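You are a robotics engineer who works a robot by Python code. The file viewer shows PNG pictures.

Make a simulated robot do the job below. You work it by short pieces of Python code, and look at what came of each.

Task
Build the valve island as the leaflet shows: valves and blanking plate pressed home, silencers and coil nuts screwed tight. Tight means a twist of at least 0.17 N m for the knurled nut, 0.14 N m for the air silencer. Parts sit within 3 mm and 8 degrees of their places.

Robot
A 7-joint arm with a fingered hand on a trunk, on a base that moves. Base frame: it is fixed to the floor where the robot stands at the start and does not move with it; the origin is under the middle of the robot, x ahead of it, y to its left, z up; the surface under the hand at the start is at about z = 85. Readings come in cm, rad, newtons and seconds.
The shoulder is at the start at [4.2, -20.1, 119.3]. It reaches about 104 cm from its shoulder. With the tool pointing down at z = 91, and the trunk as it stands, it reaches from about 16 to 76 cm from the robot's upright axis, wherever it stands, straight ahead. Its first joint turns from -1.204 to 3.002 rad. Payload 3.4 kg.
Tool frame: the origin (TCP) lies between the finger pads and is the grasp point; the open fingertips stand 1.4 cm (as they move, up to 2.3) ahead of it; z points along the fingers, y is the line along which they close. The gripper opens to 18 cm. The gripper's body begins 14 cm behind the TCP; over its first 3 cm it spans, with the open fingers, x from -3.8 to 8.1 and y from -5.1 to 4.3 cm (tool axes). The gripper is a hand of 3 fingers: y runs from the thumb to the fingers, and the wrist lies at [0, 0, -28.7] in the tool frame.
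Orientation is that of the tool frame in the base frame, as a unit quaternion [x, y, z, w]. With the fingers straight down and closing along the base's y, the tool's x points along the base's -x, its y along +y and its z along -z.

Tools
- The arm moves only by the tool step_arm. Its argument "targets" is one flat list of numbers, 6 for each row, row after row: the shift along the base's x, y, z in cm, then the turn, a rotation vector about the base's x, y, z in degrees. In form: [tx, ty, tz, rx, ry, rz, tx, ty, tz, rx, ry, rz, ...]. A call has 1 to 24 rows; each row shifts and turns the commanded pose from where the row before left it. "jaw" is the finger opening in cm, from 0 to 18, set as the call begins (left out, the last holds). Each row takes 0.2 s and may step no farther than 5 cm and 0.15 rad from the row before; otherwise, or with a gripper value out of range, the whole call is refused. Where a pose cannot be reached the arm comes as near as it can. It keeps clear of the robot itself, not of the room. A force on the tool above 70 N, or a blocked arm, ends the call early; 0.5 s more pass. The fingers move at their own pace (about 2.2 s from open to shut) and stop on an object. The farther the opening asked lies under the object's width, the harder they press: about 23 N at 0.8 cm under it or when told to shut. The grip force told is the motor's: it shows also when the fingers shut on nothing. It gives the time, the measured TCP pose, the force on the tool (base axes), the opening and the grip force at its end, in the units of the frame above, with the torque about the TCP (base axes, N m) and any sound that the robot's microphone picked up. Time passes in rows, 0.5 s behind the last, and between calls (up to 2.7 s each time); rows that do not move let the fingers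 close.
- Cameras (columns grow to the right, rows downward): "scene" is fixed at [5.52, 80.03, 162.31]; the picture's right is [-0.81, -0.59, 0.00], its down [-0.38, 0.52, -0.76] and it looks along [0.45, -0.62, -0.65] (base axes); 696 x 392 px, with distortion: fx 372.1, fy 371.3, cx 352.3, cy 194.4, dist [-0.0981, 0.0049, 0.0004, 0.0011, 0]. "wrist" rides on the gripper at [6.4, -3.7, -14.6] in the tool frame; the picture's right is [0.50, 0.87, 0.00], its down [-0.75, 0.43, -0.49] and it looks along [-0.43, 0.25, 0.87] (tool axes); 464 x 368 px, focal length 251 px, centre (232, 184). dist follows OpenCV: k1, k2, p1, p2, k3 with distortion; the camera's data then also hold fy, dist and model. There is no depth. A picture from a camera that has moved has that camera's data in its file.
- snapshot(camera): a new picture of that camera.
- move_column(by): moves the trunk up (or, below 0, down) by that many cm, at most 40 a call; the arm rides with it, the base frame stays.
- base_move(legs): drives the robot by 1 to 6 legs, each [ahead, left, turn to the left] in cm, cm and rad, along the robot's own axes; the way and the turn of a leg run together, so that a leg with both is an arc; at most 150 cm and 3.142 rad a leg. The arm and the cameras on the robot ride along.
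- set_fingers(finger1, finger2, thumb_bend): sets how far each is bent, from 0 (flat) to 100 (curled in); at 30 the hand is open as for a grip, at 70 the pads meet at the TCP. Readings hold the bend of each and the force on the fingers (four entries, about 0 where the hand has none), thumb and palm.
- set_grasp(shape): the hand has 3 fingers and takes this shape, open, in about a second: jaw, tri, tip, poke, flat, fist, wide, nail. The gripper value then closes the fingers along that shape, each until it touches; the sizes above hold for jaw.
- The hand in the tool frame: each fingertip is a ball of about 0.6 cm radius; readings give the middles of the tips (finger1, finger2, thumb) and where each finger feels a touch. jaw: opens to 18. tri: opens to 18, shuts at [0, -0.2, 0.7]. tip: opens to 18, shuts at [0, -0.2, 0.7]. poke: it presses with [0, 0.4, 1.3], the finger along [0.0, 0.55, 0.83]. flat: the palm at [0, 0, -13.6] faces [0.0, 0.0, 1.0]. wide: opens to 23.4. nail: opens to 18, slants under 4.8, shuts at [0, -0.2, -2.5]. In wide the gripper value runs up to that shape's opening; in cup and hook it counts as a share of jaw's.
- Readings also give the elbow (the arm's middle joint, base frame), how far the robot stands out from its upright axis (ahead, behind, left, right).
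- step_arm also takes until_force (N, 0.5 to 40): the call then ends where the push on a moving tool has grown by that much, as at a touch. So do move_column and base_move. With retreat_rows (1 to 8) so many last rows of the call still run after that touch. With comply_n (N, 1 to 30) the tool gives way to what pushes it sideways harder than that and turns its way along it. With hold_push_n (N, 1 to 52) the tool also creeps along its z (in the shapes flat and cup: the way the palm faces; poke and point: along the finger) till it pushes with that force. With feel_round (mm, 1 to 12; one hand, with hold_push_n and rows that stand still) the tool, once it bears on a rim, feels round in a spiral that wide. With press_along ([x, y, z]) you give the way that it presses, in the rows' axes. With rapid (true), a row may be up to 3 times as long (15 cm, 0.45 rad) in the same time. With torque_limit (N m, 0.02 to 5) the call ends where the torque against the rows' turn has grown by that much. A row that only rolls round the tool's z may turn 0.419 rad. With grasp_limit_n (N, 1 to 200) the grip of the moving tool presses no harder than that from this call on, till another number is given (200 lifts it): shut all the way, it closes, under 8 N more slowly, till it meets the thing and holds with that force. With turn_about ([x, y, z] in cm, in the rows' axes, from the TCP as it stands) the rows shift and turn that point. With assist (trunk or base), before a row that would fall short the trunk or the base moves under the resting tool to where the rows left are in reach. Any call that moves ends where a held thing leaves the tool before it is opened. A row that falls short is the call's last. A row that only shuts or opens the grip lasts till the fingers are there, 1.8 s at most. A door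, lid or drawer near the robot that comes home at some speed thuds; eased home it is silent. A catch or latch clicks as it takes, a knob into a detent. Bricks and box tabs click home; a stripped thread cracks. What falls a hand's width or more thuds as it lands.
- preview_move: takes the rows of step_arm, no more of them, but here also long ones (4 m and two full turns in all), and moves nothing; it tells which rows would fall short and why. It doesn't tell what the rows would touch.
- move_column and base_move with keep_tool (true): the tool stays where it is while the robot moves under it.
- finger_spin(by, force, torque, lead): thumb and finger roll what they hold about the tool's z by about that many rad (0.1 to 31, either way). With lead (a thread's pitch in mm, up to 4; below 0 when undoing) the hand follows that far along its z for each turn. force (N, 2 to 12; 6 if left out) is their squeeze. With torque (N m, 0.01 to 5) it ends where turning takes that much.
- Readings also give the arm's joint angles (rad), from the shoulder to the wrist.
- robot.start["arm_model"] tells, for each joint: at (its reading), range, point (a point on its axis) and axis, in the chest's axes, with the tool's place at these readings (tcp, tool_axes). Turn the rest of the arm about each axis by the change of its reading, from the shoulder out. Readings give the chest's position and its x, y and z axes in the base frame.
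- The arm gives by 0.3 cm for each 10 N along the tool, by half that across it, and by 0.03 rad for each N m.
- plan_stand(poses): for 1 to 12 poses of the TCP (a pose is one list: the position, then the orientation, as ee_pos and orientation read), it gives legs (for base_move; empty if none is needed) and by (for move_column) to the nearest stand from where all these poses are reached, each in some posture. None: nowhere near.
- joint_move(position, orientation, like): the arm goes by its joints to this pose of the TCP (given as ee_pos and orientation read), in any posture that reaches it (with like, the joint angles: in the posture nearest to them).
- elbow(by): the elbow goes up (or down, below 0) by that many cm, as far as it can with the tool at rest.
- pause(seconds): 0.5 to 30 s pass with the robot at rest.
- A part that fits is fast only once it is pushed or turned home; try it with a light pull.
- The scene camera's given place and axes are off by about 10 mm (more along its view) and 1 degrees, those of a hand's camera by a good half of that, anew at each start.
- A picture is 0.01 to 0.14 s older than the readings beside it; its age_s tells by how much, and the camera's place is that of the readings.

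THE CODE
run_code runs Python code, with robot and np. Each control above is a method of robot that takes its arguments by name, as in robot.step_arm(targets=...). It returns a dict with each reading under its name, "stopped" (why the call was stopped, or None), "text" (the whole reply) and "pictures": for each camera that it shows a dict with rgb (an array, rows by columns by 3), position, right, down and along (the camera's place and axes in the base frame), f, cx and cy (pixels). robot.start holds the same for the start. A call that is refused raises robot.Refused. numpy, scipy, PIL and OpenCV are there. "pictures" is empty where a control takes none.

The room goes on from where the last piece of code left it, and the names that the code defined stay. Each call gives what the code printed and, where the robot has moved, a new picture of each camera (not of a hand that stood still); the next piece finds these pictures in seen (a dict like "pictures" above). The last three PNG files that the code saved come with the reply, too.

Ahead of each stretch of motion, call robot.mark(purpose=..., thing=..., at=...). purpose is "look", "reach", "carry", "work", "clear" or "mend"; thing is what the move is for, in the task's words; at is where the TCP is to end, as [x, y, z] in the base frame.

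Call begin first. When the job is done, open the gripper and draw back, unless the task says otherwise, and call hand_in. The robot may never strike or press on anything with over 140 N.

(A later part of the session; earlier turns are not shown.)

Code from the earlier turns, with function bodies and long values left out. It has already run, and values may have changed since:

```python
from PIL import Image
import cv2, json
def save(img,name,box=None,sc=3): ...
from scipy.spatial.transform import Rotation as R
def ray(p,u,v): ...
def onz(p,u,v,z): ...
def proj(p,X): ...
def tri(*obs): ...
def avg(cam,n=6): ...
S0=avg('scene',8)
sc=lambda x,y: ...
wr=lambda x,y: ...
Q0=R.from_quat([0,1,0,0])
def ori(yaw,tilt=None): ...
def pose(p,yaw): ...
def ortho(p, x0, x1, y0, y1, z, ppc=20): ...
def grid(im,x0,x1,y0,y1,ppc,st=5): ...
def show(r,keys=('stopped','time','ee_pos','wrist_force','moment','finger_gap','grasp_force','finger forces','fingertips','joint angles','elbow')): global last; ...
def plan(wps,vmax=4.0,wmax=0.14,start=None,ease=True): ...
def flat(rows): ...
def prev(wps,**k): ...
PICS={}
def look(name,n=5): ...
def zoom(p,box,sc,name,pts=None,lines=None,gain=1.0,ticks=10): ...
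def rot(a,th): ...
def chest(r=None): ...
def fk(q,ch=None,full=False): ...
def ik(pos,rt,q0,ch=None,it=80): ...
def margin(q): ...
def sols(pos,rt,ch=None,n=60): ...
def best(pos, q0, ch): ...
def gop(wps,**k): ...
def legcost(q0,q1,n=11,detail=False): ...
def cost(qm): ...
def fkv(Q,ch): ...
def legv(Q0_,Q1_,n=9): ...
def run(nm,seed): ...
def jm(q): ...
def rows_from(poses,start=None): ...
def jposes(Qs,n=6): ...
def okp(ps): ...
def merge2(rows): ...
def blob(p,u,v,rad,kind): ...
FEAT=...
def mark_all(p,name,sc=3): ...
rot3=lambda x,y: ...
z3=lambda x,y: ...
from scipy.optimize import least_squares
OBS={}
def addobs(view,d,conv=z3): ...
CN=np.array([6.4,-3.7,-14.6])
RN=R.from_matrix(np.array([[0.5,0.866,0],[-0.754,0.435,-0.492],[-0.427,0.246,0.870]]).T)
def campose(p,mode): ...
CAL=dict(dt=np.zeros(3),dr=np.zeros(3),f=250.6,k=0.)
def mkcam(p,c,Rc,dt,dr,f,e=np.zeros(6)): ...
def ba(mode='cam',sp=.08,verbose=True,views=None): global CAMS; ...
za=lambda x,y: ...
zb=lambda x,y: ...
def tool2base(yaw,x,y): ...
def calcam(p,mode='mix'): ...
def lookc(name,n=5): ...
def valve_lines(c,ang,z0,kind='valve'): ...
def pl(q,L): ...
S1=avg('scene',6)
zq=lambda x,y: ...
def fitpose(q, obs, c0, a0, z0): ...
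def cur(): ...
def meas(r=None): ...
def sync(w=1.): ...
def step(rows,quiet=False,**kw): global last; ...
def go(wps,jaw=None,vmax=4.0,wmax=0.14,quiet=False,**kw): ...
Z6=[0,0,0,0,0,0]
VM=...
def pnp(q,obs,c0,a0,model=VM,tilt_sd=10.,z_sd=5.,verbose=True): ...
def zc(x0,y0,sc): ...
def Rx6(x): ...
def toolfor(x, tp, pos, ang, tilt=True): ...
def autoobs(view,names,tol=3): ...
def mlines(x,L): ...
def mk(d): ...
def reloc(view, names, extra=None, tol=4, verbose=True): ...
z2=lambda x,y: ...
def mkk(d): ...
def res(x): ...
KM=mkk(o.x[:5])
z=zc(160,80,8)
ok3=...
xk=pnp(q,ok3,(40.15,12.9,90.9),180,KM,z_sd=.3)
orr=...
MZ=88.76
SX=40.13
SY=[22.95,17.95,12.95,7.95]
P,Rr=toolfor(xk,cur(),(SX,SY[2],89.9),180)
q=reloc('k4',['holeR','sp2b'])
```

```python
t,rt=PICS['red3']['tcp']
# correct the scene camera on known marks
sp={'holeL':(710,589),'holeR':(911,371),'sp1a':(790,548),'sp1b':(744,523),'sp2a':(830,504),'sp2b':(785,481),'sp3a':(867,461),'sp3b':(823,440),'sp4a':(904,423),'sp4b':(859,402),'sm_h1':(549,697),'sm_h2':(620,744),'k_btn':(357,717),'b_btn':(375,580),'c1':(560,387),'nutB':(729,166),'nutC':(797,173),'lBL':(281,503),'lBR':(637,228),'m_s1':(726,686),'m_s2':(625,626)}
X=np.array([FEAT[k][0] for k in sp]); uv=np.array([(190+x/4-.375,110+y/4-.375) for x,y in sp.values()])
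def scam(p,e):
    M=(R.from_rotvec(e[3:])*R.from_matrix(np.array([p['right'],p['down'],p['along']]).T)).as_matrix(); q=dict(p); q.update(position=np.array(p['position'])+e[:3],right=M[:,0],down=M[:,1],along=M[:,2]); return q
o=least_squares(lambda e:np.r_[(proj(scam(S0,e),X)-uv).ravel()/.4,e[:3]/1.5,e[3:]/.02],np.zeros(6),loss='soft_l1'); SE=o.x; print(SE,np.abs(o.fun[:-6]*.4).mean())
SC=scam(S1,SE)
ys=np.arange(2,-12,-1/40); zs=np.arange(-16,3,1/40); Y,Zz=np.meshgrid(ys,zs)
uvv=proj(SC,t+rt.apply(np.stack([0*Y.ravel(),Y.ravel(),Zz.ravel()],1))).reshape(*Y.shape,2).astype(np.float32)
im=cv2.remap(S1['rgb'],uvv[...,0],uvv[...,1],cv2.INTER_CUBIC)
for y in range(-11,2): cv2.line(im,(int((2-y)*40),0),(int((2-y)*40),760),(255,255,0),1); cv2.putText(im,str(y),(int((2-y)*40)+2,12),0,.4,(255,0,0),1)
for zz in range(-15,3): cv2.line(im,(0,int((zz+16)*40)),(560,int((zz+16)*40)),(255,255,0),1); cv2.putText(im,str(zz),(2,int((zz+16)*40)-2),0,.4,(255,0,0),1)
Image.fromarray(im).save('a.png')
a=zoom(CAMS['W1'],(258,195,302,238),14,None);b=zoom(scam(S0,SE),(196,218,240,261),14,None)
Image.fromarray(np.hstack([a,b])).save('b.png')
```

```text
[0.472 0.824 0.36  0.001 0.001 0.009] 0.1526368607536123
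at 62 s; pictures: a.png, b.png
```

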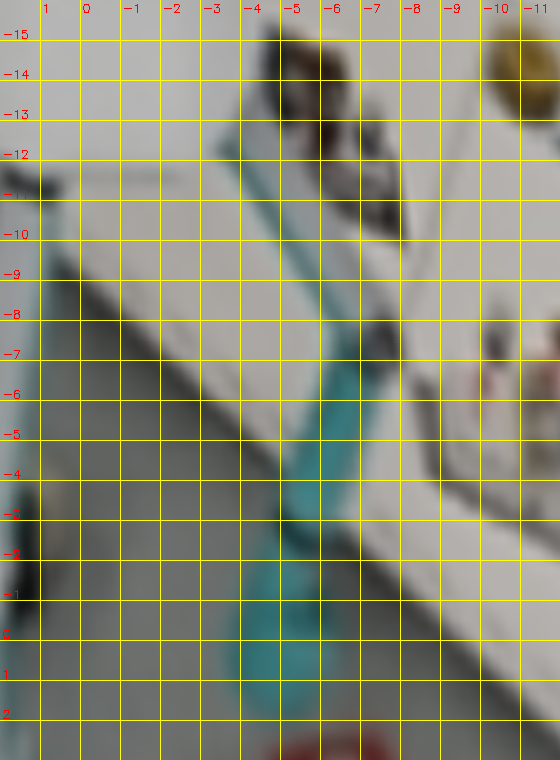

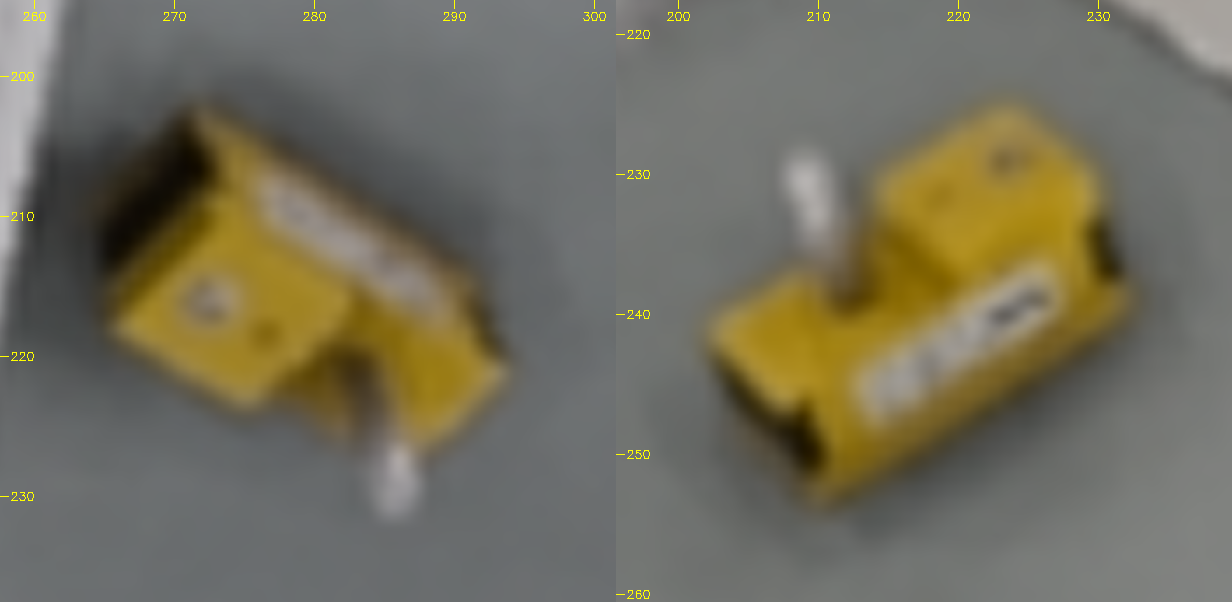

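```python
def toolcam(p):
    # calibrated hand camera in the tool frame
    M=(RN*R.from_rotvec(CAL['dr'])).as_matrix(); q=dict(p); q.update(position=CN+RN.apply(CAL['dt']),right=M[:,0],down=M[:,1],along=M[:,2],f=CAL['f'],cx=231.5,cy=183.5); return q
tq=toolcam(PICS['k1']); ims=[]
for zz in (0.7,-1.0):
    ims.append(grid(ortho(tq,-7,7,-8,6,zz,50),-7,7,-8,6,50,1))
Image.fromarray(np.hstack(ims)).save('a.png')
z=zc(258,195,14); zs_=lambda x,y:zc(196,218,14)(x-616,y)
oy1={k:z(*v) for k,v in {'btn':(208,298),'stem':(395,495),'f+':(511,372),'r-':(108,326),'b-':(248,412),'b+':(356,297),'rb+':(197,103)}.items()}
oy2={k:zs_(*v) for k,v in {'btn':(1009,158),'stem':(803,168),'f-':(704,329),'r-':(1007,103),'fb+':(818,505),'rb+':(1135,297)}.items()}
yy=pnp(CAMS['W1'],oy1,(77,47,85.4),90,tilt_sd=.01,z_sd=.05); pnp(scam(S0,SE),oy2,(77,47,85.4),90,tilt_sd=.01,z_sd=.05)
z=zc(130,60,6)
bb=pnp(CAMS['red4'],{k:z(*v) for k,v in {'btn':(254,979),'led':(211,893),'stem':(65,871),'r-':(379,999),'r+':(187,1050),'b-':(295,817)}.items()},(60,40.5,85.4),-16,tilt_sd=.01,z_sd=.05)
print(FEAT['lBL'][0],FEAT['lBR'][0],FEAT['lX1'][0])
```

```text
pnp [77.748 47.556 85.403 84.135  0.     0.   ] res [ 0.1  0.1  0.2  0.1 -0.4 -0.   0.6 -0.1  0.2 -0.5 -0.1  0.5 -0.5 -0.1]
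pnp [77.805 47.481 85.401 84.709 -0.    -0.   ] res [-0.1  0.1 -0.  -0.4  0.1  0.1  0.1 -0.1  0.3 -0.1 -0.3  0.4]
pnp [ 60.132  40.485  85.402 -16.73    0.     -0.   ] res [ 0.2 -0.3  0.   0.   0.  -0.2 -0.   0.9  0.2 -0.3 -0.5  0. ]
[70.305 38.353 85.887] [70.455 -3.579 85.713] [77.333 10.75  97.75 ]
at 62 s; pictures: a.png
```

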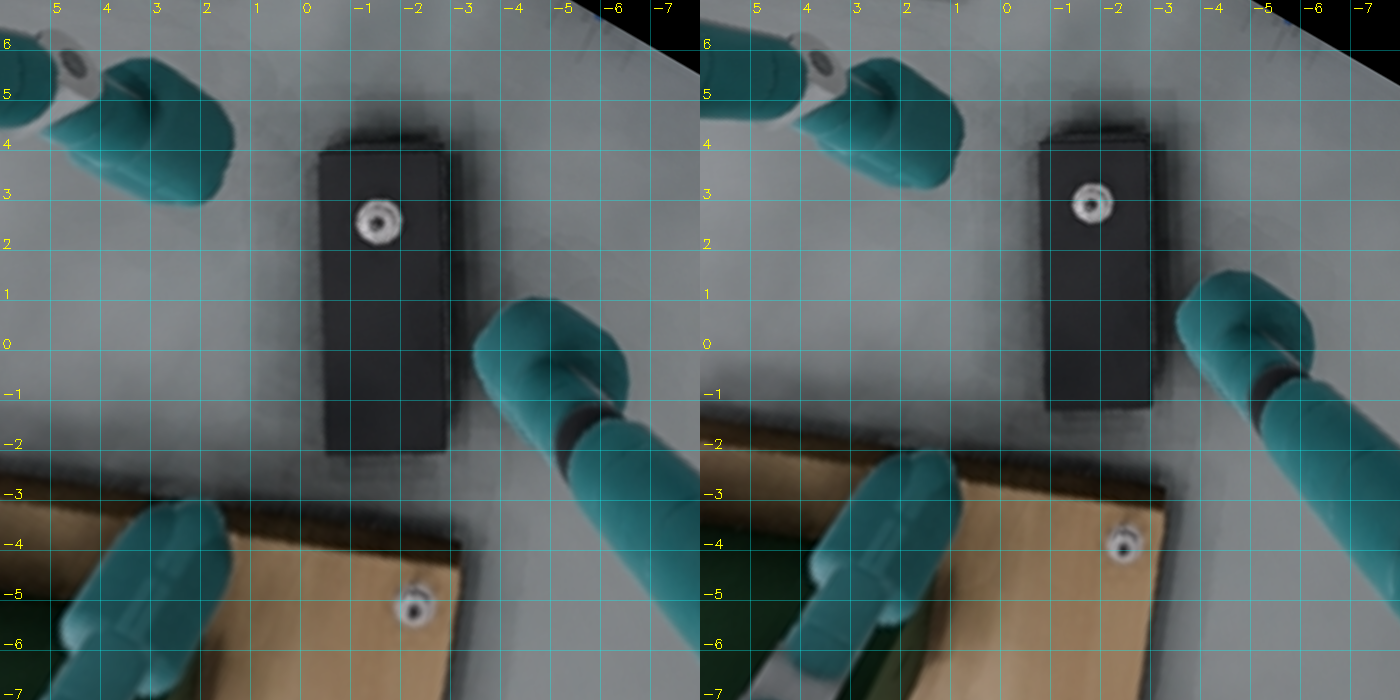

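```python
robot.mark(purpose='clear',thing='blanking plate',at=[40.2,12.3,95])
r=step([Z6,[0,0,.2,0,0,0],[0,0,.6,0,0,0]],jaw=5,quiet=True); sync(1.); show(r,('stopped','ee_pos','wrist_force','finger_gap','grasp_force'))
if r['grasp_force']<2:
    BS=bb[:3]+Rx6(bb).apply([1.21,0,0]); print(BS)
    robot.mark(purpose='reach',thing='blue valve',at=[BS[0],BS[1],91.2])
    c=cur()[0]
    r=gop([(c+[0.3,0,3],None),((48,17,98),176),((58.5,35.5,98),166),((BS[0],BS[1],94.6),163.3)],vmax=4)
    q=lookc('b1'); t,rt=cur()
    zoom(q,(130,60,340,260),6,'a.png',pts=proj(q,np.vstack([Rx6(bb).apply(list(VM.values()))+bb[:3],t])),gain=1.3)
```

```text
{'stopped': None, 'ee_pos': [40.14, 12.39, 91.33], 'wrist_force': [-0.1, -0.6, -0.4], 'finger_gap': 4.95, 'grasp_force': 0.1} yaw/tilt [179.38   1.24   4.13]
   joints allow a turn about the tool's z of : [3.84, -2.094]
[61.291 40.137 85.402]
{'stopped': None, 'time': 67.4, 'ee_pos': [61.2, 40.16, 94.51], 'wrist_force': [-0.2, -0.1, -0.7], 'moment': [-0.02, 0.0, 0.0], 'finger_gap': 4.94, 'grasp_force': 0.1, 'finger forces': [0.0, 0.0, 0.1, 0.0, 0.1, 0.0], 'fingertips': [[2.78, 1.57, 0.83], [-2.78, 1.61, 0.67], [0.04, -3.09, 0.65]], 'joint angles': [1.644, 0.438, -1.456, 1.463, -1.583, 1.689, -0.253], 'elbow': [45.79, 8.57, 119.49]} yaw/tilt [163.21   0.36  -0.06]
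   joints allow a turn about the tool's z of : [3.142, -2.618]
   est [61.273 40.142 94.582] dev [-0.091  0.023 -0.09 ]
at 67 s; pictures: scene, wrist, a.png
```

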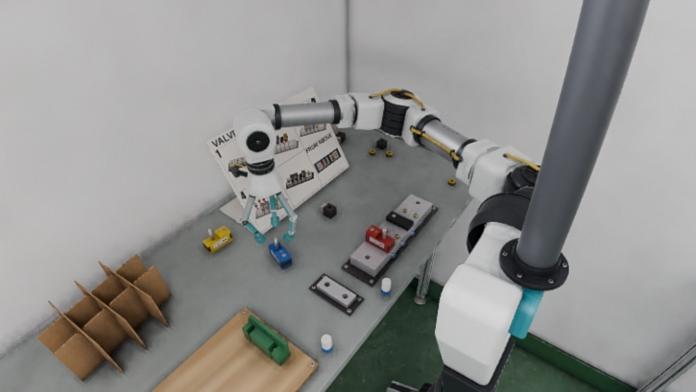

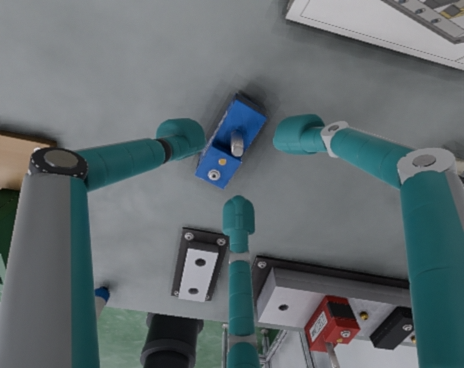

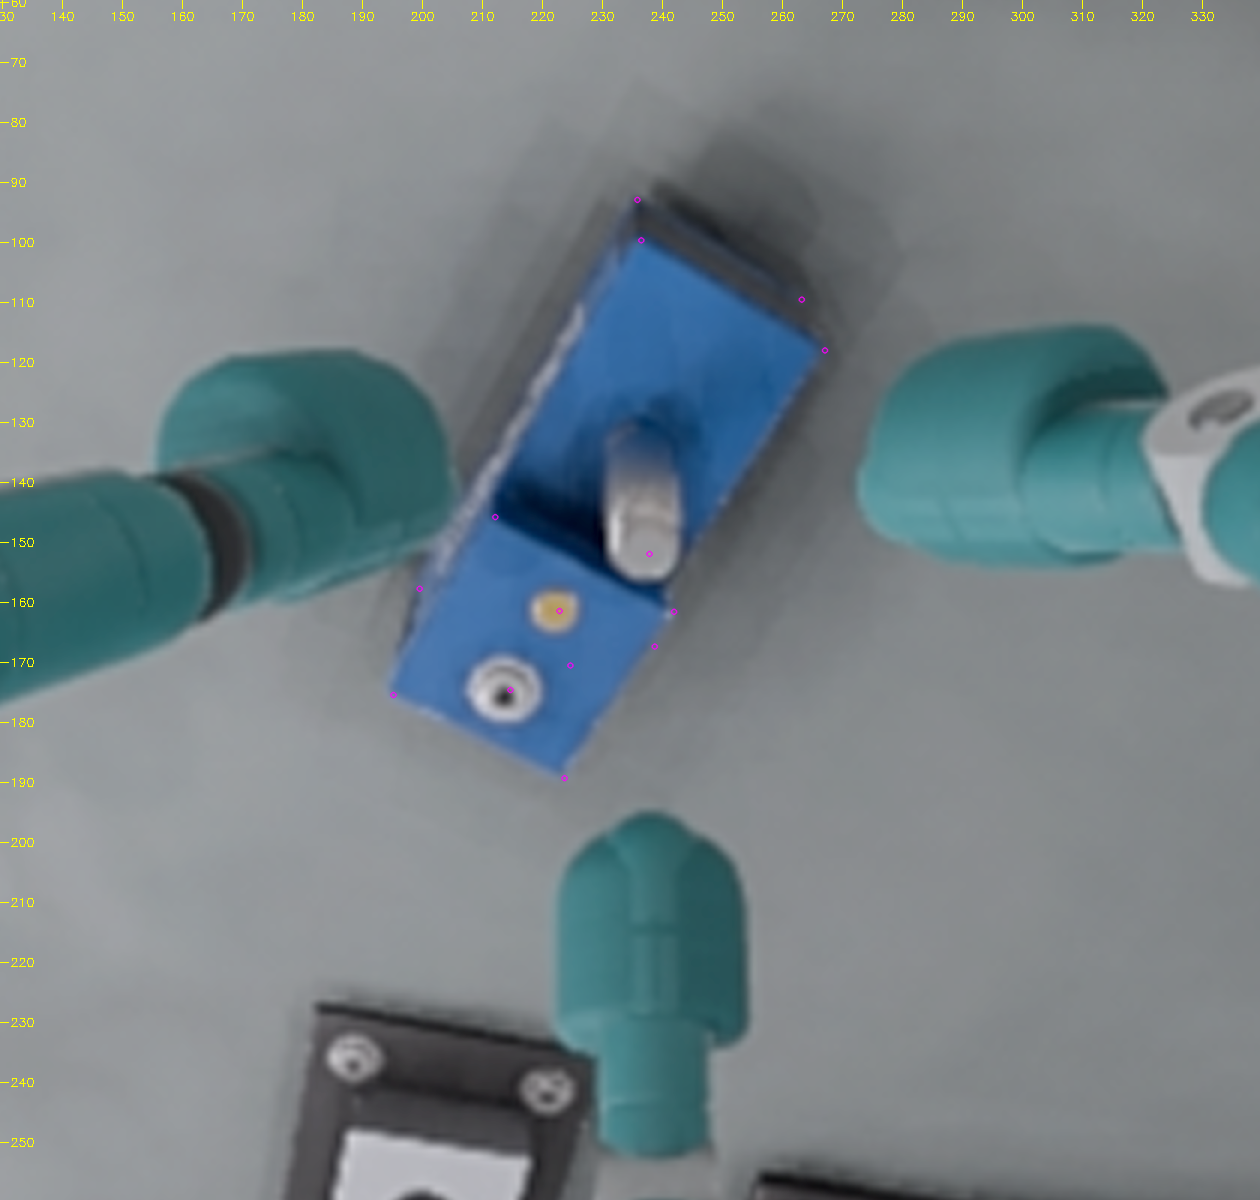

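```python
r=go([((BS[0]-.02,BS[1]+.03,91.2),163.3)],vmax=1.2,jaw=3.5,quiet=True)
r=step([Z6]*3,jaw=0)
q=lookc('b2'); zoom(q,(160,90,310,240),8,'a.png',gain=1.3)
```

```text
{'stopped': None, 'time': 71.2, 'ee_pos': [61.29, 40.02, 91.27], 'wrist_force': [0.5, 0.6, 0.4], 'moment': [-0.02, 0.0, 0.01], 'finger_gap': 0.82, 'grasp_force': 16.3, 'finger forces': [14.1, 12.8, 0.0, 0.0, 15.4, 0.1], 'fingertips': [[0.64, 0.58, 0.51], [-0.64, 0.44, 0.59], [0.05, -0.78, 0.55]], 'joint angles': [1.6, 0.443, -1.475, 1.471, -1.618, 1.646, -0.253], 'elbow': [45.63, 8.17, 117.91]} yaw/tilt [163.2    0.11   0.02]
   mean force : [-0.08, 0.08, -0.07]
   touch : [[0.41, 0.18, 0.58], [-0.34, 0.11, 0.57], [0.12, -0.49, 0.6]]
   joints allow a turn about the tool's z of : [3.316, -2.618]
   est [61.275 40.114 91.232] dev [ 0.019 -0.118  0.048]
at 71 s; pictures: scene, wrist, a.png
```

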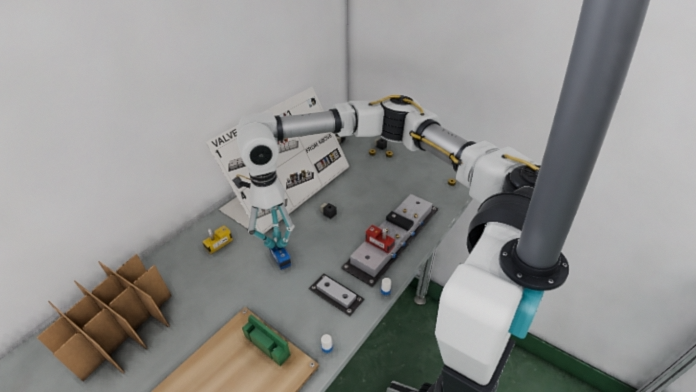

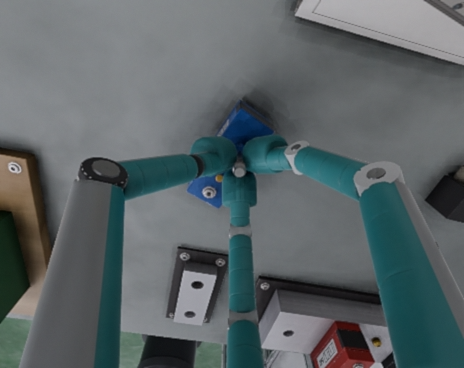

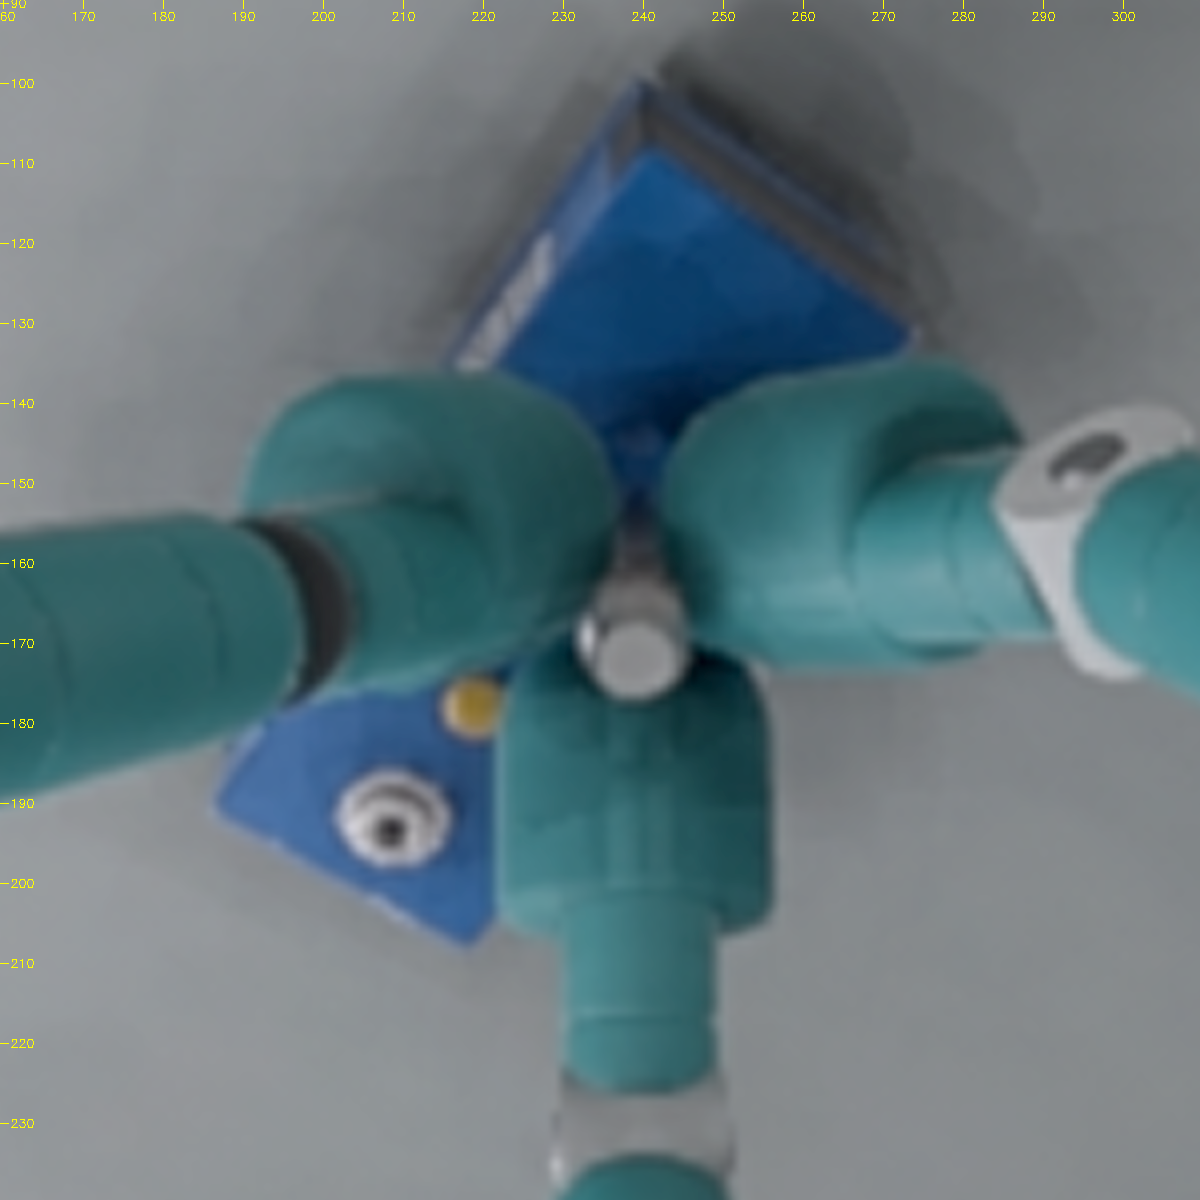

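```python
z=zc(160,90,8); ob={k:z(*v) for k,v in {'fb+':(642,72),'f+':(650,148),'f-':(920,335),'r+':(212,806),'r-':(470,949),'btn':(394,817),'stem':(637,659),'led':(475,707)}.items()}
xb=pnp(q,ob,(60.1,40.5,85.4),-17,z_sd=.3)
P,Rr=toolfor(xb,PICS['b2']['tcp'],(SX,SY[1],90.8),180); print(P,(Rr*Q0.inv()).as_euler('zyx',degrees=True))
robot.mark(purpose='carry',thing='blue valve',at=list(map(float,P)))
c=cur()[0]
r=gop([(c+[0,0,2.5],None),((59,35,97),130),((52.5,22,98),45),((46,17.9,98),8),((P[0]+1,P[1],97.6),Rr),(P,Rr)],vmax=3.5)
q=lookc('b3'); zoom(q,(0,0,464,368),3,'a.png',ticks=20,pts=proj(q,[FEAT[k][0] for k in FEAT if k[:2] in('sp','ho','m_','sm','cL','cR')]))
zoom(q,(160,90,310,240),8,'b.png',gain=1.3)
```

```text
pnp [ 60.365  40.587  85.445 -21.082  -0.171  -0.84 ] res [-0.1  0.1  0.  -0.2 -0.   0.2  0.   0.5 -0.4 -0.   0.  -0.2 -0.2  0.1  0.5 -0.3]
[39.026 18.049 96.571] [ 4.349 -0.907  0.138]
{'stopped': None, 'time': 76.7, 'ee_pos': [38.89, 18.0, 96.66], 'wrist_force': [0.0, 0.7, -1.5], 'moment': [0.05, 0.03, 0.0], 'finger_gap': 0.79, 'grasp_force': 23.2, 'finger forces': [21.6, 17.1, 0.1, 0.0, 24.3, 0.1], 'fingertips': [[0.62, 0.4, 0.62], [-0.49, 0.29, 0.55], [0.01, -0.85, 0.66]], 'joint angles': [1.662, 1.262, -1.381, 2.307, -1.438, 1.712, 2.548], 'elbow': [24.19, -13.93, 120.1]} yaw/tilt [ 4.59 -0.79  0.26]
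   touch : [[0.36, 0.21, 0.52], [-0.33, 0.07, 0.56], [0.15, -0.61, 0.63]]
   joints allow a turn about the tool's z of : [0.349, -5.411]
   est [38.999 18.04  96.589] dev [-0.136 -0.049  0.089]
at 77 s; pictures: scene, wrist, a.png, b.png
```

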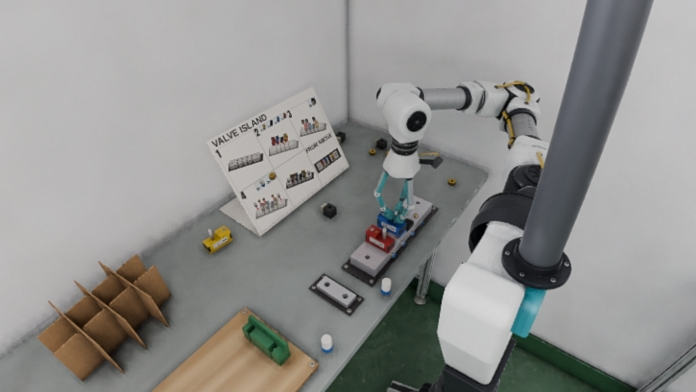

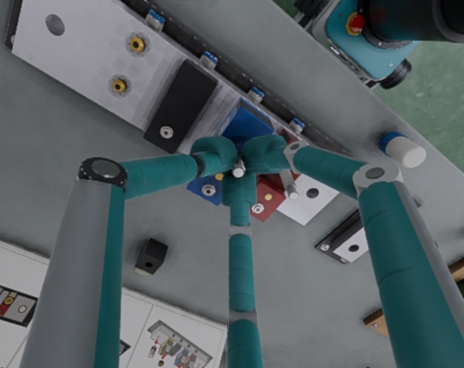

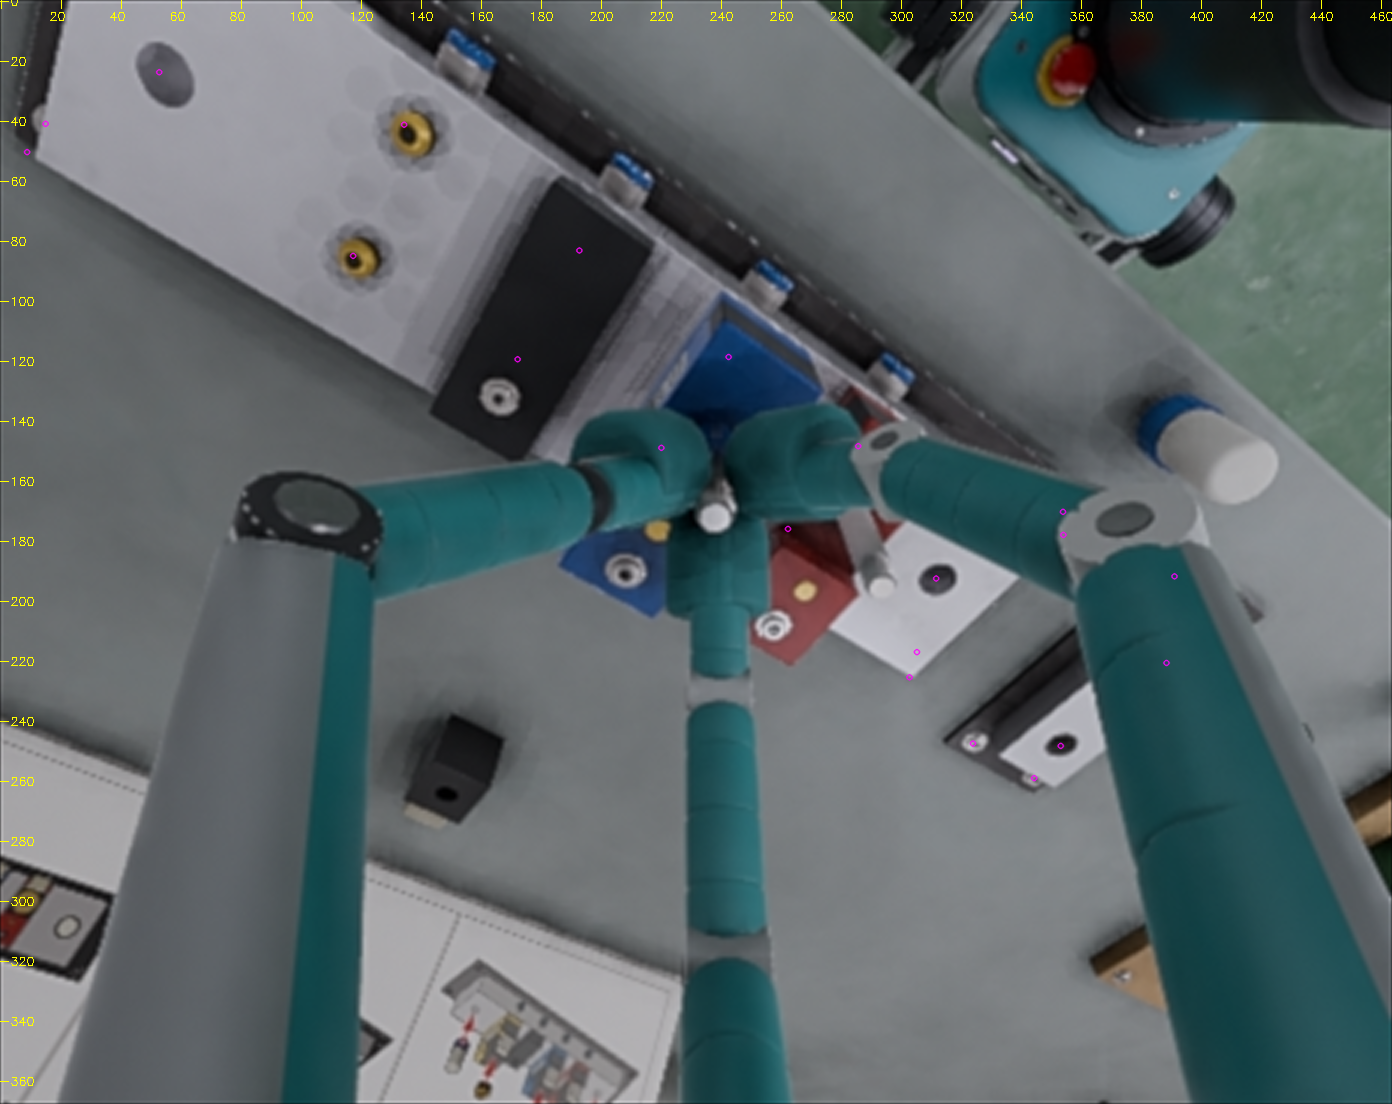

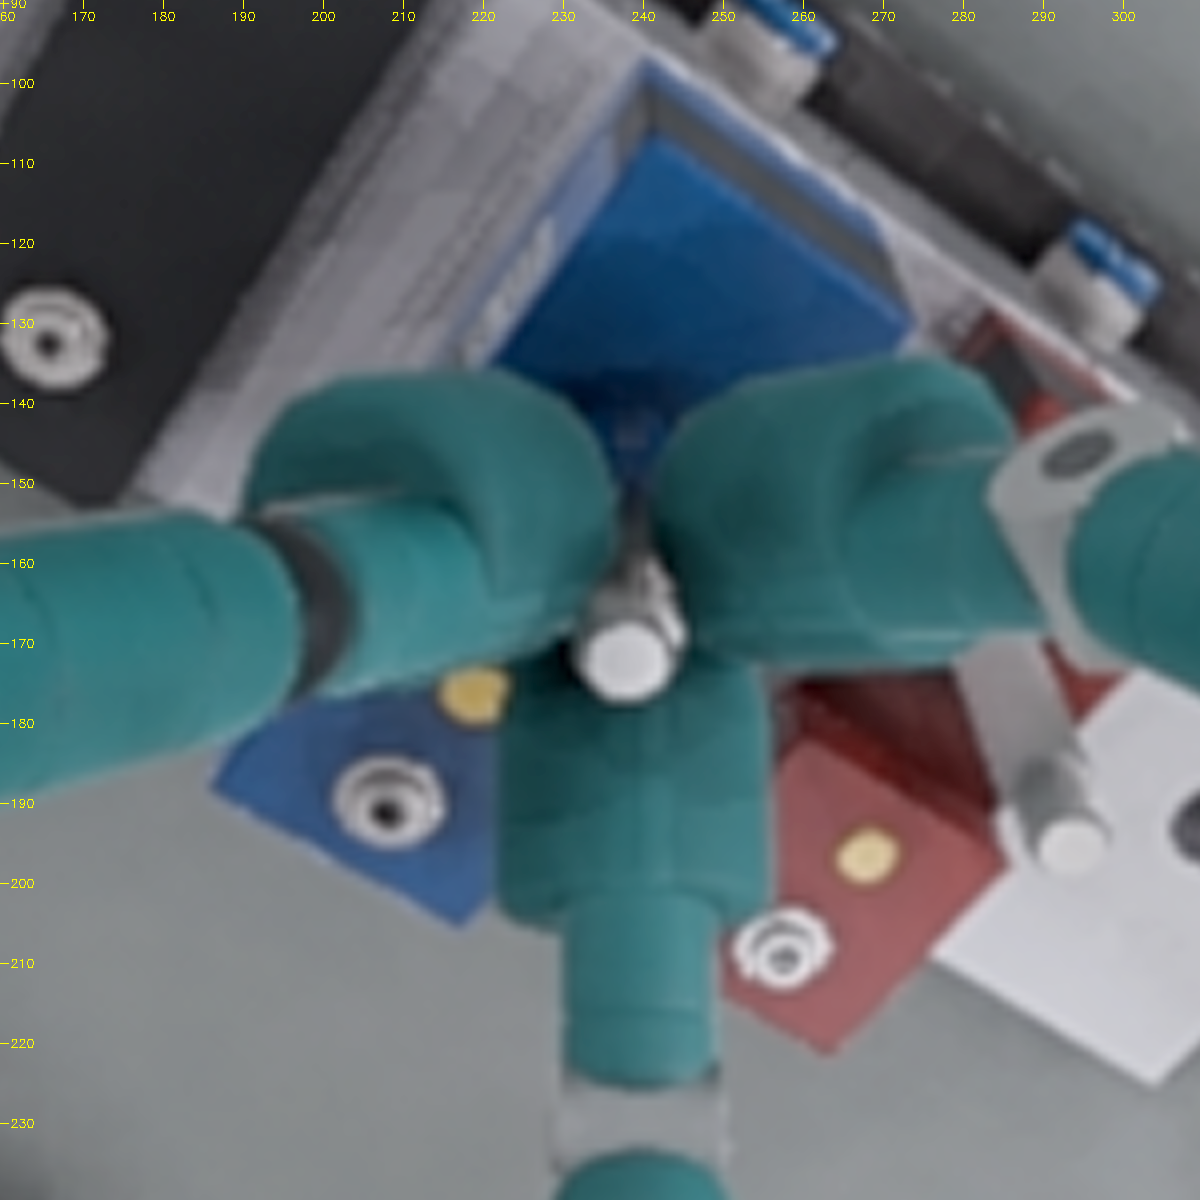

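```python
q=reloc('b3',['holeL','holeR','sp4a','sp4b','sm_h1','sm_s2','c1'],extra={'cRB':z3(36,156),'cLB':z3(913,677)})
FEAT['R_btn']=(np.array([42.8,22.95,92.8]),.6,'white');FEAT['R_led']=(np.array([41.3,22.95,92.8]),.35,'led');FEAT['R_stem']=(np.array([38.9,22.95,95.6]),0,None);FEAT['K_btn']=(np.array([42.15,12.95,90.5]),.6,'white')
z=zc(160,90,8)
addobs('b3',{'R_btn':(783,948),'R_led':(867,855),'R_stem':(1070,845),'K_btn':(54,337)},z)
addobs('k3',{'R_btn':(227,95),'R_led':(207,185),'R_stem':(59,346)})
addobs('red11',{'R_btn':(547,382),'R_led':(457,497),'R_stem':(296,812)},zc(140,60,5))
addobs('k4',{'K_btn':(692,470)},zc(160,80,8))
ba('mix',verbose=False)
print({n:FEAT[n][0].round(2).tolist() for n in FEAT if n[:2] in('sp','ho','cL','cR','R_','K_','r_','k_','c1')})
q=CAMS['b3']
ob={k:z(*v) for k,v in {'fb+':(646,55),'f+':(655,135),'f-':(917,324),'r+':(207,789),'r-':(462,931),'btn':(389,802),'stem':(625,661),'led':(475,693),'fb-':(880,222)}.items()}
xb=pnp(q,ob,(40.1,17.9,90.8),180,z_sd=.3)
```

```text
reloc [-0.029 -0.146  0.087] [ 0.016 -0.042 -0.018] {'holeL': [0.1, -0.1], 'holeR': [0.5, 0.4], 'sp4a': [-0.6, -1.5], 'sp4b': [0.3, 0.2], 'sm_h1': [0.1, 0.2], 'sm_s2': [-0.0, 0.1], 'c1': [0.4, 0.2], 'cRB': [-0.3, -0.2], 'cLB': [-0.7, -0.0]}
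mix cost 46.7 dt [-0.558  0.185  0.285] [0.037 0.157 0.25 ] dr deg [-0.361  0.301  0.233] [0.07  0.085 0.114] f 250.65532243932864
{'r_btn': [60.18, 24.69, 89.21], 'r_led': [59.34, 25.92, 89.25], 'c1': [60.53, 19.22, 88.17], 'k_btn': [52.46, 48.67, 86.91], 'holeL': [40.14, 28.7, 88.73], 'sp1b': [41.35, 23.0, 89.16], 'sp2b': [41.32, 17.99, 89.14], 'sp1a': [37.77, 22.9, 89.28], 'sp2a': [37.81, 18.04, 89.2], 'sp3a': [37.74, 13.0, 89.15], 'sp3b': [41.34, 13.0, 89.17], 'holeR': [40.12, 2.28, 88.72], 'sp4b': [41.34, 7.98, 89.17], 'sp4a': [37.73, 7.96, 89.14], 'r_stem': [57.99, 27.9, 91.92], 'cLB': [43.96, 30.98, 88.75], 'cLF': [36.41, 30.96, 88.81], 'cRB': [43.9, -0.07, 88.65], 'cRF': [36.31, -0.07, 88.75], 'R_btn': [42.84, 22.99, 92.83], 'R_led': [41.34, 22.99, 92.85], 'R_stem': [38.95, 22.98, 95.66], 'K_btn': [42.14, 12.99, 90.44]}
pnp [ 39.795  17.844  90.852 179.734  -0.358   2.173] res [-0.2 -0.4 -0.7  0.   0.4  0.4  0.1  0.3 -0.1 -0.1 -0.  -0.4  0.3 -0.1 -0.1 -0.2  0.3  0.4]
at 77 s; pictures: none, as the robot has not moved
```

```python
SX=40.14; SY=[22.99,17.99,12.99,7.98]
P,Rr=toolfor(xb,cur(),(SX,SY[1],89.95),180); print(P,(Rr*Q0.inv()).as_euler('zyx',degrees=True))
robot.mark(purpose='carry',thing='blue valve',at=list(map(float,P)))
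r=step(plan([(P,Rr)],vmax=.4,ease=False),quiet=True)
robot.mark(purpose='work',thing='blue valve',at=list(map(float,P-[0,0,1.1])))
r=step([Z6]*14,hold_push_n=22,press_along=[0,0,-1])
print('bottom z',meas()[0][2]-(P[2]-89.95))
q=lookc('b4'); q=reloc('b4',['holeL','holeR','sp4a','sp4b','K_btn','R_btn']); zoom(q,(160,90,310,240),8,'b.png',gain=1.3,pts=proj(q,Rx6([0,0,0,180,0,0]).apply(list(VM.values()))+[SX,SY[1],88.95]))
```

```text
[39.126 18.145 95.654] [ 4.676 -3.055  0.536]
{'stopped': 'stopped in row 14: the held thing left the tool; the commanded pose is now the measured one', 'time': 81.2, 'ee_pos': [39.4, 18.3, 93.82], 'wrist_force': [2.6, 1.9, 2.9], 'moment': [-0.01, 0.05, -0.01], 'finger_gap': 0.0, 'grasp_force': 23.7, 'finger forces': [0.2, 0.0, 0.0, 0.0, 0.0, 0.2], 'fingertips': [[-2.48, -0.06, -0.29], [0.72, -1.75, 0.06], [-0.07, 1.33, 0.03]], 'joint angles': [1.6, 1.286, -1.398, 2.342, -1.536, 1.637, 2.552], 'elbow': [23.15, -13.92, 119.1]} yaw/tilt [ 4.49 -3.3   0.7 ]
   mean force : [-0.2, -0.81, 10.23]
   joints allow a turn about the tool's z of : [0.349, -5.411]
   heard : snap
   stopped in row 14 : the held thing left the tool; the commanded pose is now the measured one
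   est [39.4  18.3  93.82] dev [ 0.269  0.126 -1.853]
bottom z 88.11581834035088
reloc [ 0.086 -0.028 -0.136] [-0.122 -0.02   0.163] {'holeL': [-0.3, -2.4], 'holeR': [-0.2, 1.2], 'sp4a': [0.2, -0.7], 'sp4b': [0.1, -0.3], 'K_btn': [-0.0, 0.2], 'R_btn': [0.1, 0.7]}
at 84 s; pictures: scene, wrist, b.png
```

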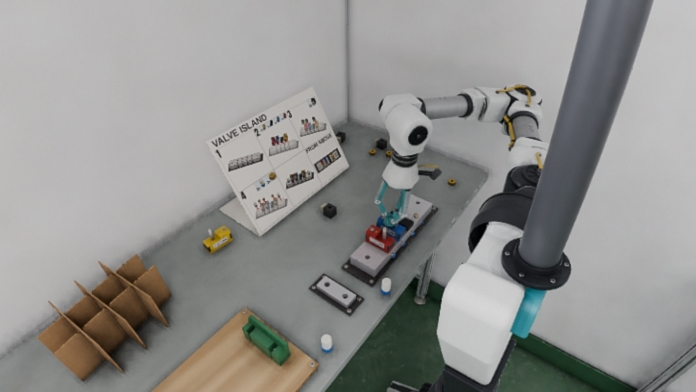

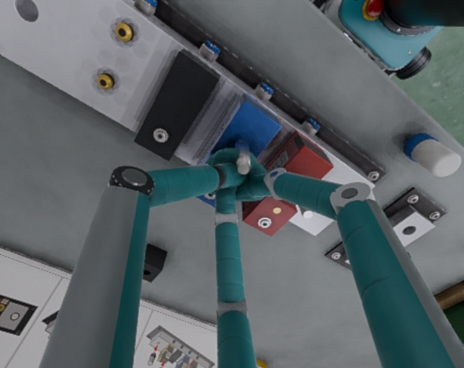

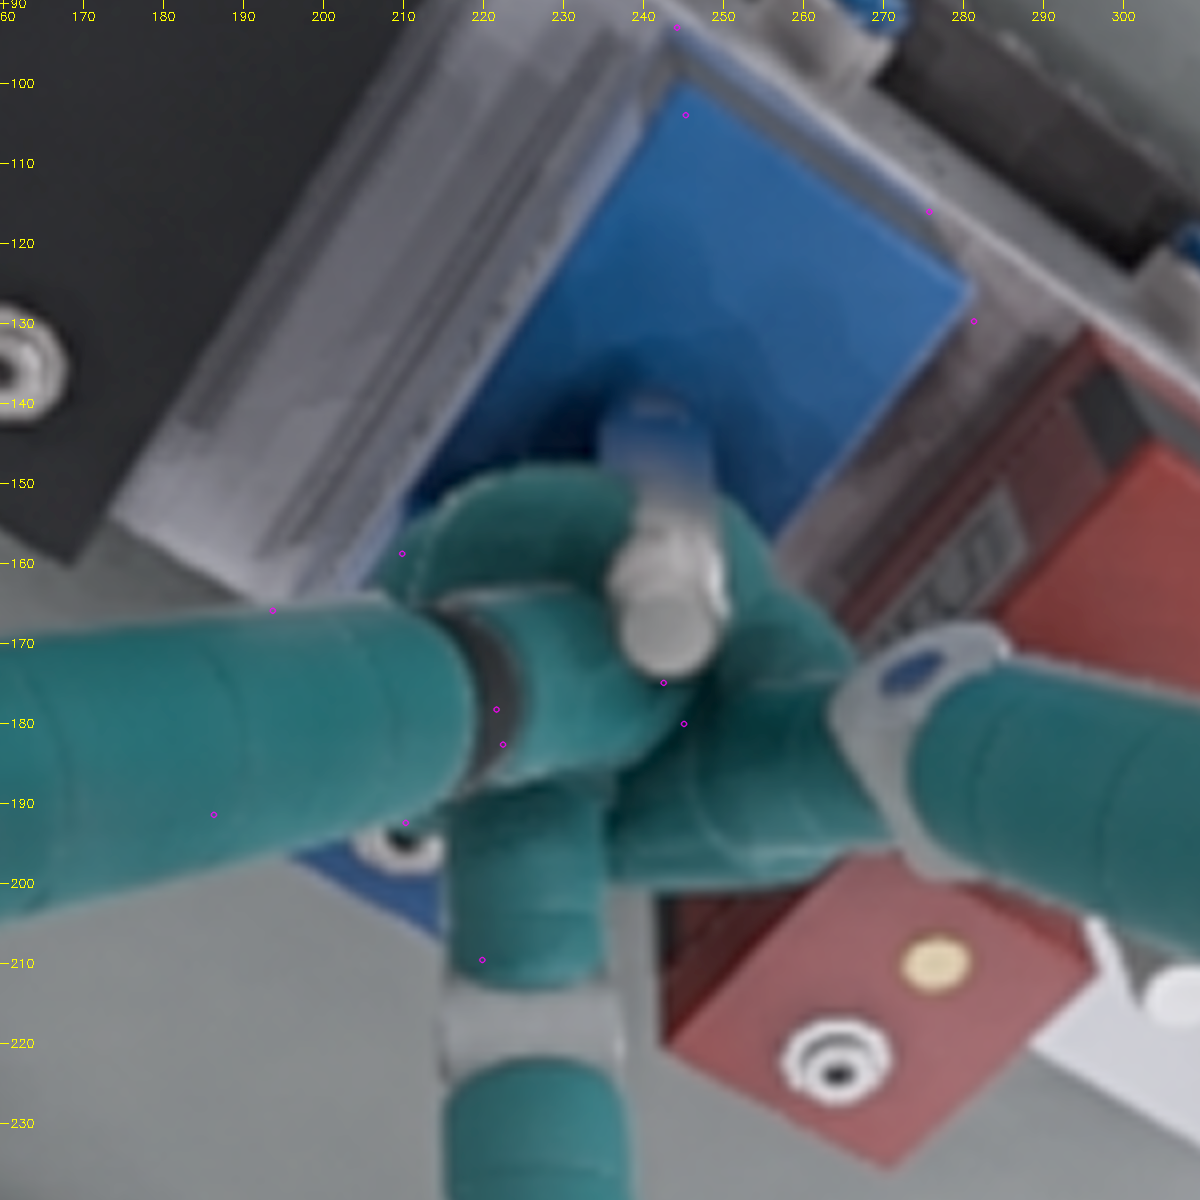

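```python
robot.mark(purpose='clear',thing='blue valve',at=[39.3,18.3,98.2])
r=step([[0,0,.4,0,0,0]]*11,until_force=12)
if not r['stopped']:
    r=step([Z6],jaw=5)
    q=lookc('b5'); q=reloc('b5',['holeL','holeR','sp4a','sp4b','K_btn','R_btn']); zoom(q,(160,70,310,220),8,'b.png',gain=1.3,pts=proj(q,Rx6([0,0,0,180,0,0]).apply(list(VM.values()))+[SX,SY[1],88.95]))
```

```text
{'stopped': None, 'time': 87.5, 'ee_pos': [39.3, 18.09, 98.12], 'wrist_force': [0.2, 0.0, 0.5], 'moment': [0.0, -0.01, -0.03], 'finger_gap': 0.0, 'grasp_force': 23.0, 'finger forces': [0.0, 0.0, 0.0, 0.1, 0.0, 0.0], 'fingertips': [[-1.55, 0.41, 0.08], [-0.09, -1.25, 0.44], [-0.06, 0.57, 0.39]], 'joint angles': [1.667, 1.269, -1.332, 2.321, -1.436, 1.721, 2.557], 'elbow': [23.76, -14.08, 120.35]} yaw/tilt [ 4.61 -3.3   0.71]
   joints allow a turn about the tool's z of : [0.349, -5.411]
   est [39.38  18.258 98.2  ] dev [-0.1  -0.21 -0.1 ]
{'stopped': None, 'time': 88.8, 'ee_pos': [39.29, 18.1, 98.13], 'wrist_force': [-0.2, 1.1, 0.0], 'moment': [0.01, -0.02, 0.0], 'finger_gap': 4.89, 'grasp_force': 0.1, 'finger forces': [0.0, 0.1, 0.0, 0.1, 0.0, 0.0], 'fingertips': [[2.67, 1.49, 0.79], [-2.68, 1.53, 0.83], [0.05, -3.1, 0.68]], 'joint angles': [1.667, 1.269, -1.332, 2.321, -1.435, 1.721, 2.557], 'elbow': [23.76, -14.08, 120.35]} yaw/tilt [ 4.38 -3.18  0.7 ]
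   mean force : [0.1, 0.12, 0.07]
   joints allow a turn about the tool's z of : [0.349, -5.411]
   est [39.362 18.226 98.186] dev [-0.09  -0.158 -0.07 ]
reloc [-0.03  -0.048  0.003] [-0.052  0.024 -0.038] {'holeL': [-0.1, -0.2], 'holeR': [0.1, -0.1], 'sp4a': [-0.2, -0.3], 'sp4b': [-0.1, -0.1], 'K_btn': [0.3, 2.3], 'R_btn': [-0.1, -0.0]}
at 89 s; pictures: scene, wrist, b.png
```

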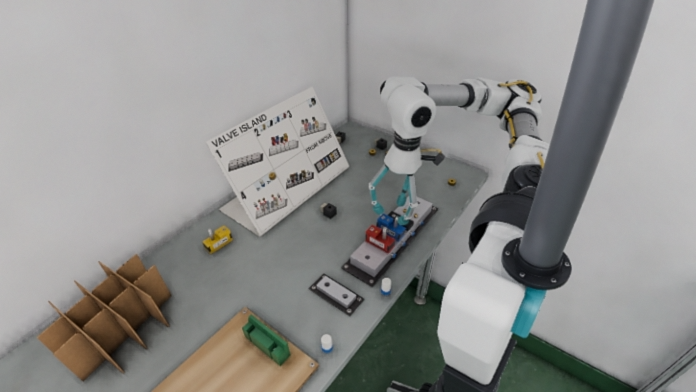

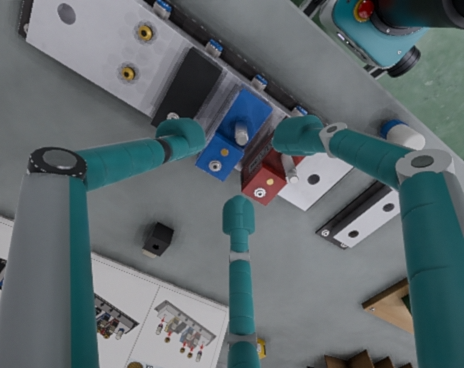

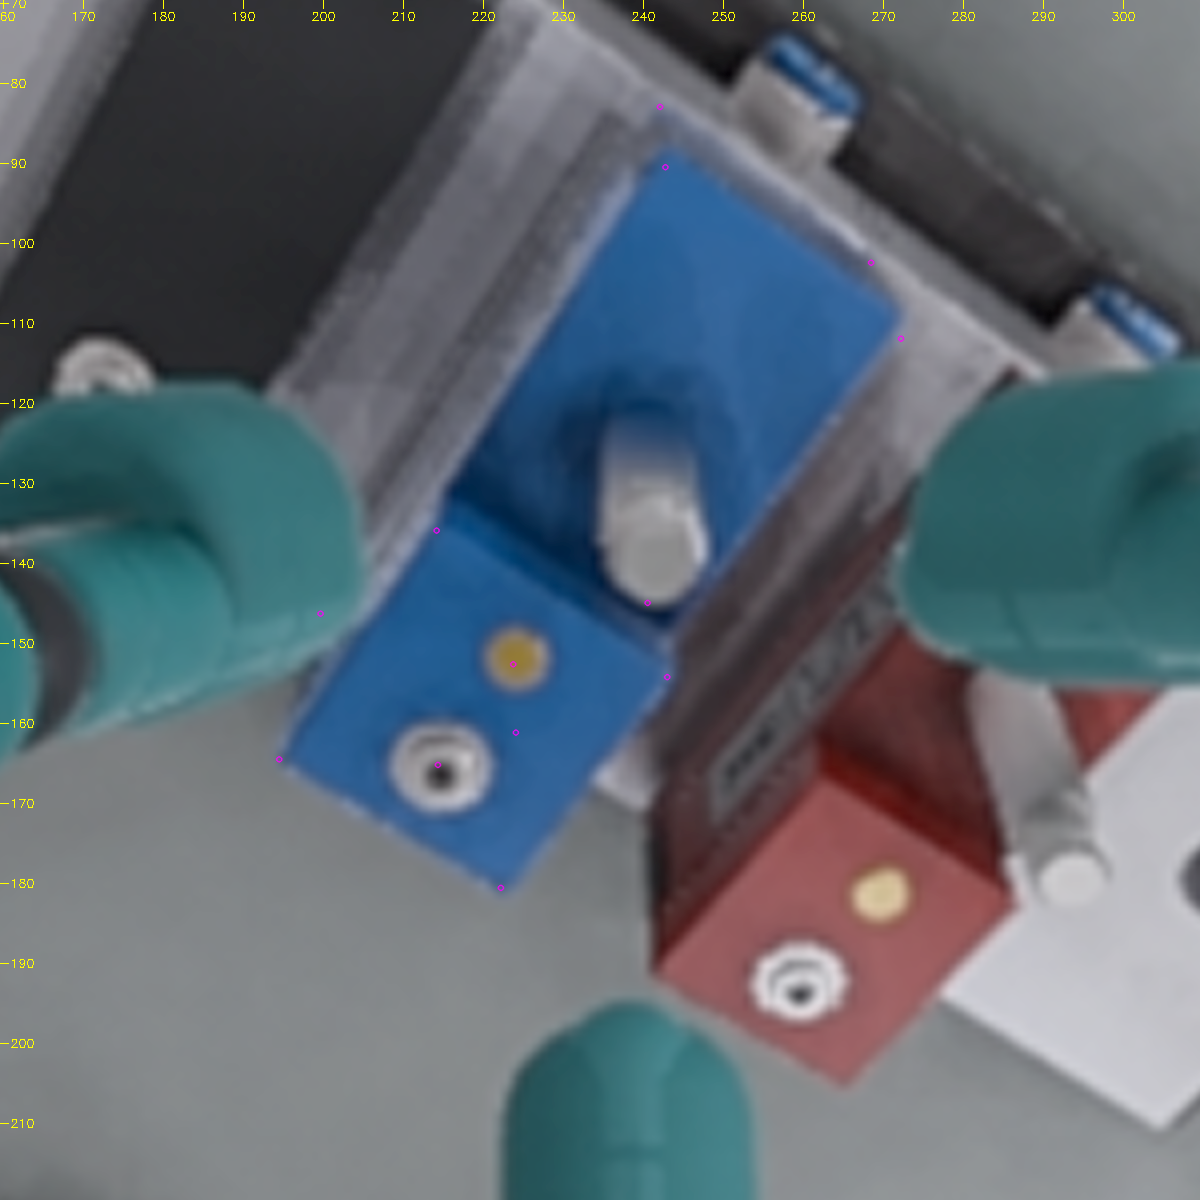

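```python
z=zc(160,70,8); ob={k:z(*v) for k,v in {'f+':(671,146),'f-':(905,314),'r+':(277,762),'r-':(506,897),'btn':(441,767),'stem':(655,560),'led':(517,657),'b-':(673,666),'b+':(442,520)}.items()}
OBS['b5'].pop('K_btn'); OBS['b4']={k:v for k,v in OBS['b4'].items() if k in ('sp4a','sp4b','K_btn')}
xb=pnp(q,ob,(40.1,17.9,89.2),180,z_sd=.5)
print(Rx6(xb).apply([VM['fb+'],VM['rb+']])+xb[:3])
robot.mark(purpose='work',thing='blue valve',at=[42.6,18.0,94.1])
r=gop([((41.0,18.1,97.9),4),((42.6,18.0,96.6),4),((42.65,18.0,95.1),4)],vmax=1.0,jaw=0.8)
```

```text
pnp [ 40.121  18.019  89.307 180.699   2.132  -3.802] res [-0.6 -0.1  0.3  0.6  0.1 -0.   0.1 -0.1  0.  -0.2  0.2  0.   0.1 -0.1  0.3  0.3 -0.5 -0.4]
[[36.488 16.506 89.009]
 [43.793 16.587 89.497]]
{'stopped': None, 'time': 90.7, 'ee_pos': [42.73, 17.88, 95.04], 'wrist_force': [-0.8, 0.9, 0.3], 'moment': [0.0, 0.01, 0.01], 'finger_gap': 0.89, 'grasp_force': 0.2, 'finger forces': [0.0, 0.1, 0.0, 0.0, 0.0, 0.1], 'fingertips': [[0.78, 0.51, 0.72], [-0.9, 0.49, 0.74], [-0.01, -1.11, 0.8]], 'joint angles': [1.599, 1.203, -1.372, 2.194, -1.499, 1.709, 2.498], 'elbow': [26.43, -12.69, 118.98]} yaw/tilt [ 4.01 -0.23 -0.11]
   joints allow a turn about the tool's z of : [0.524, -5.411]
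   est [42.666 17.976 95.088] dev [ 0.08 -0.12 -0.06]
at 91 s; pictures: scene, wrist
```

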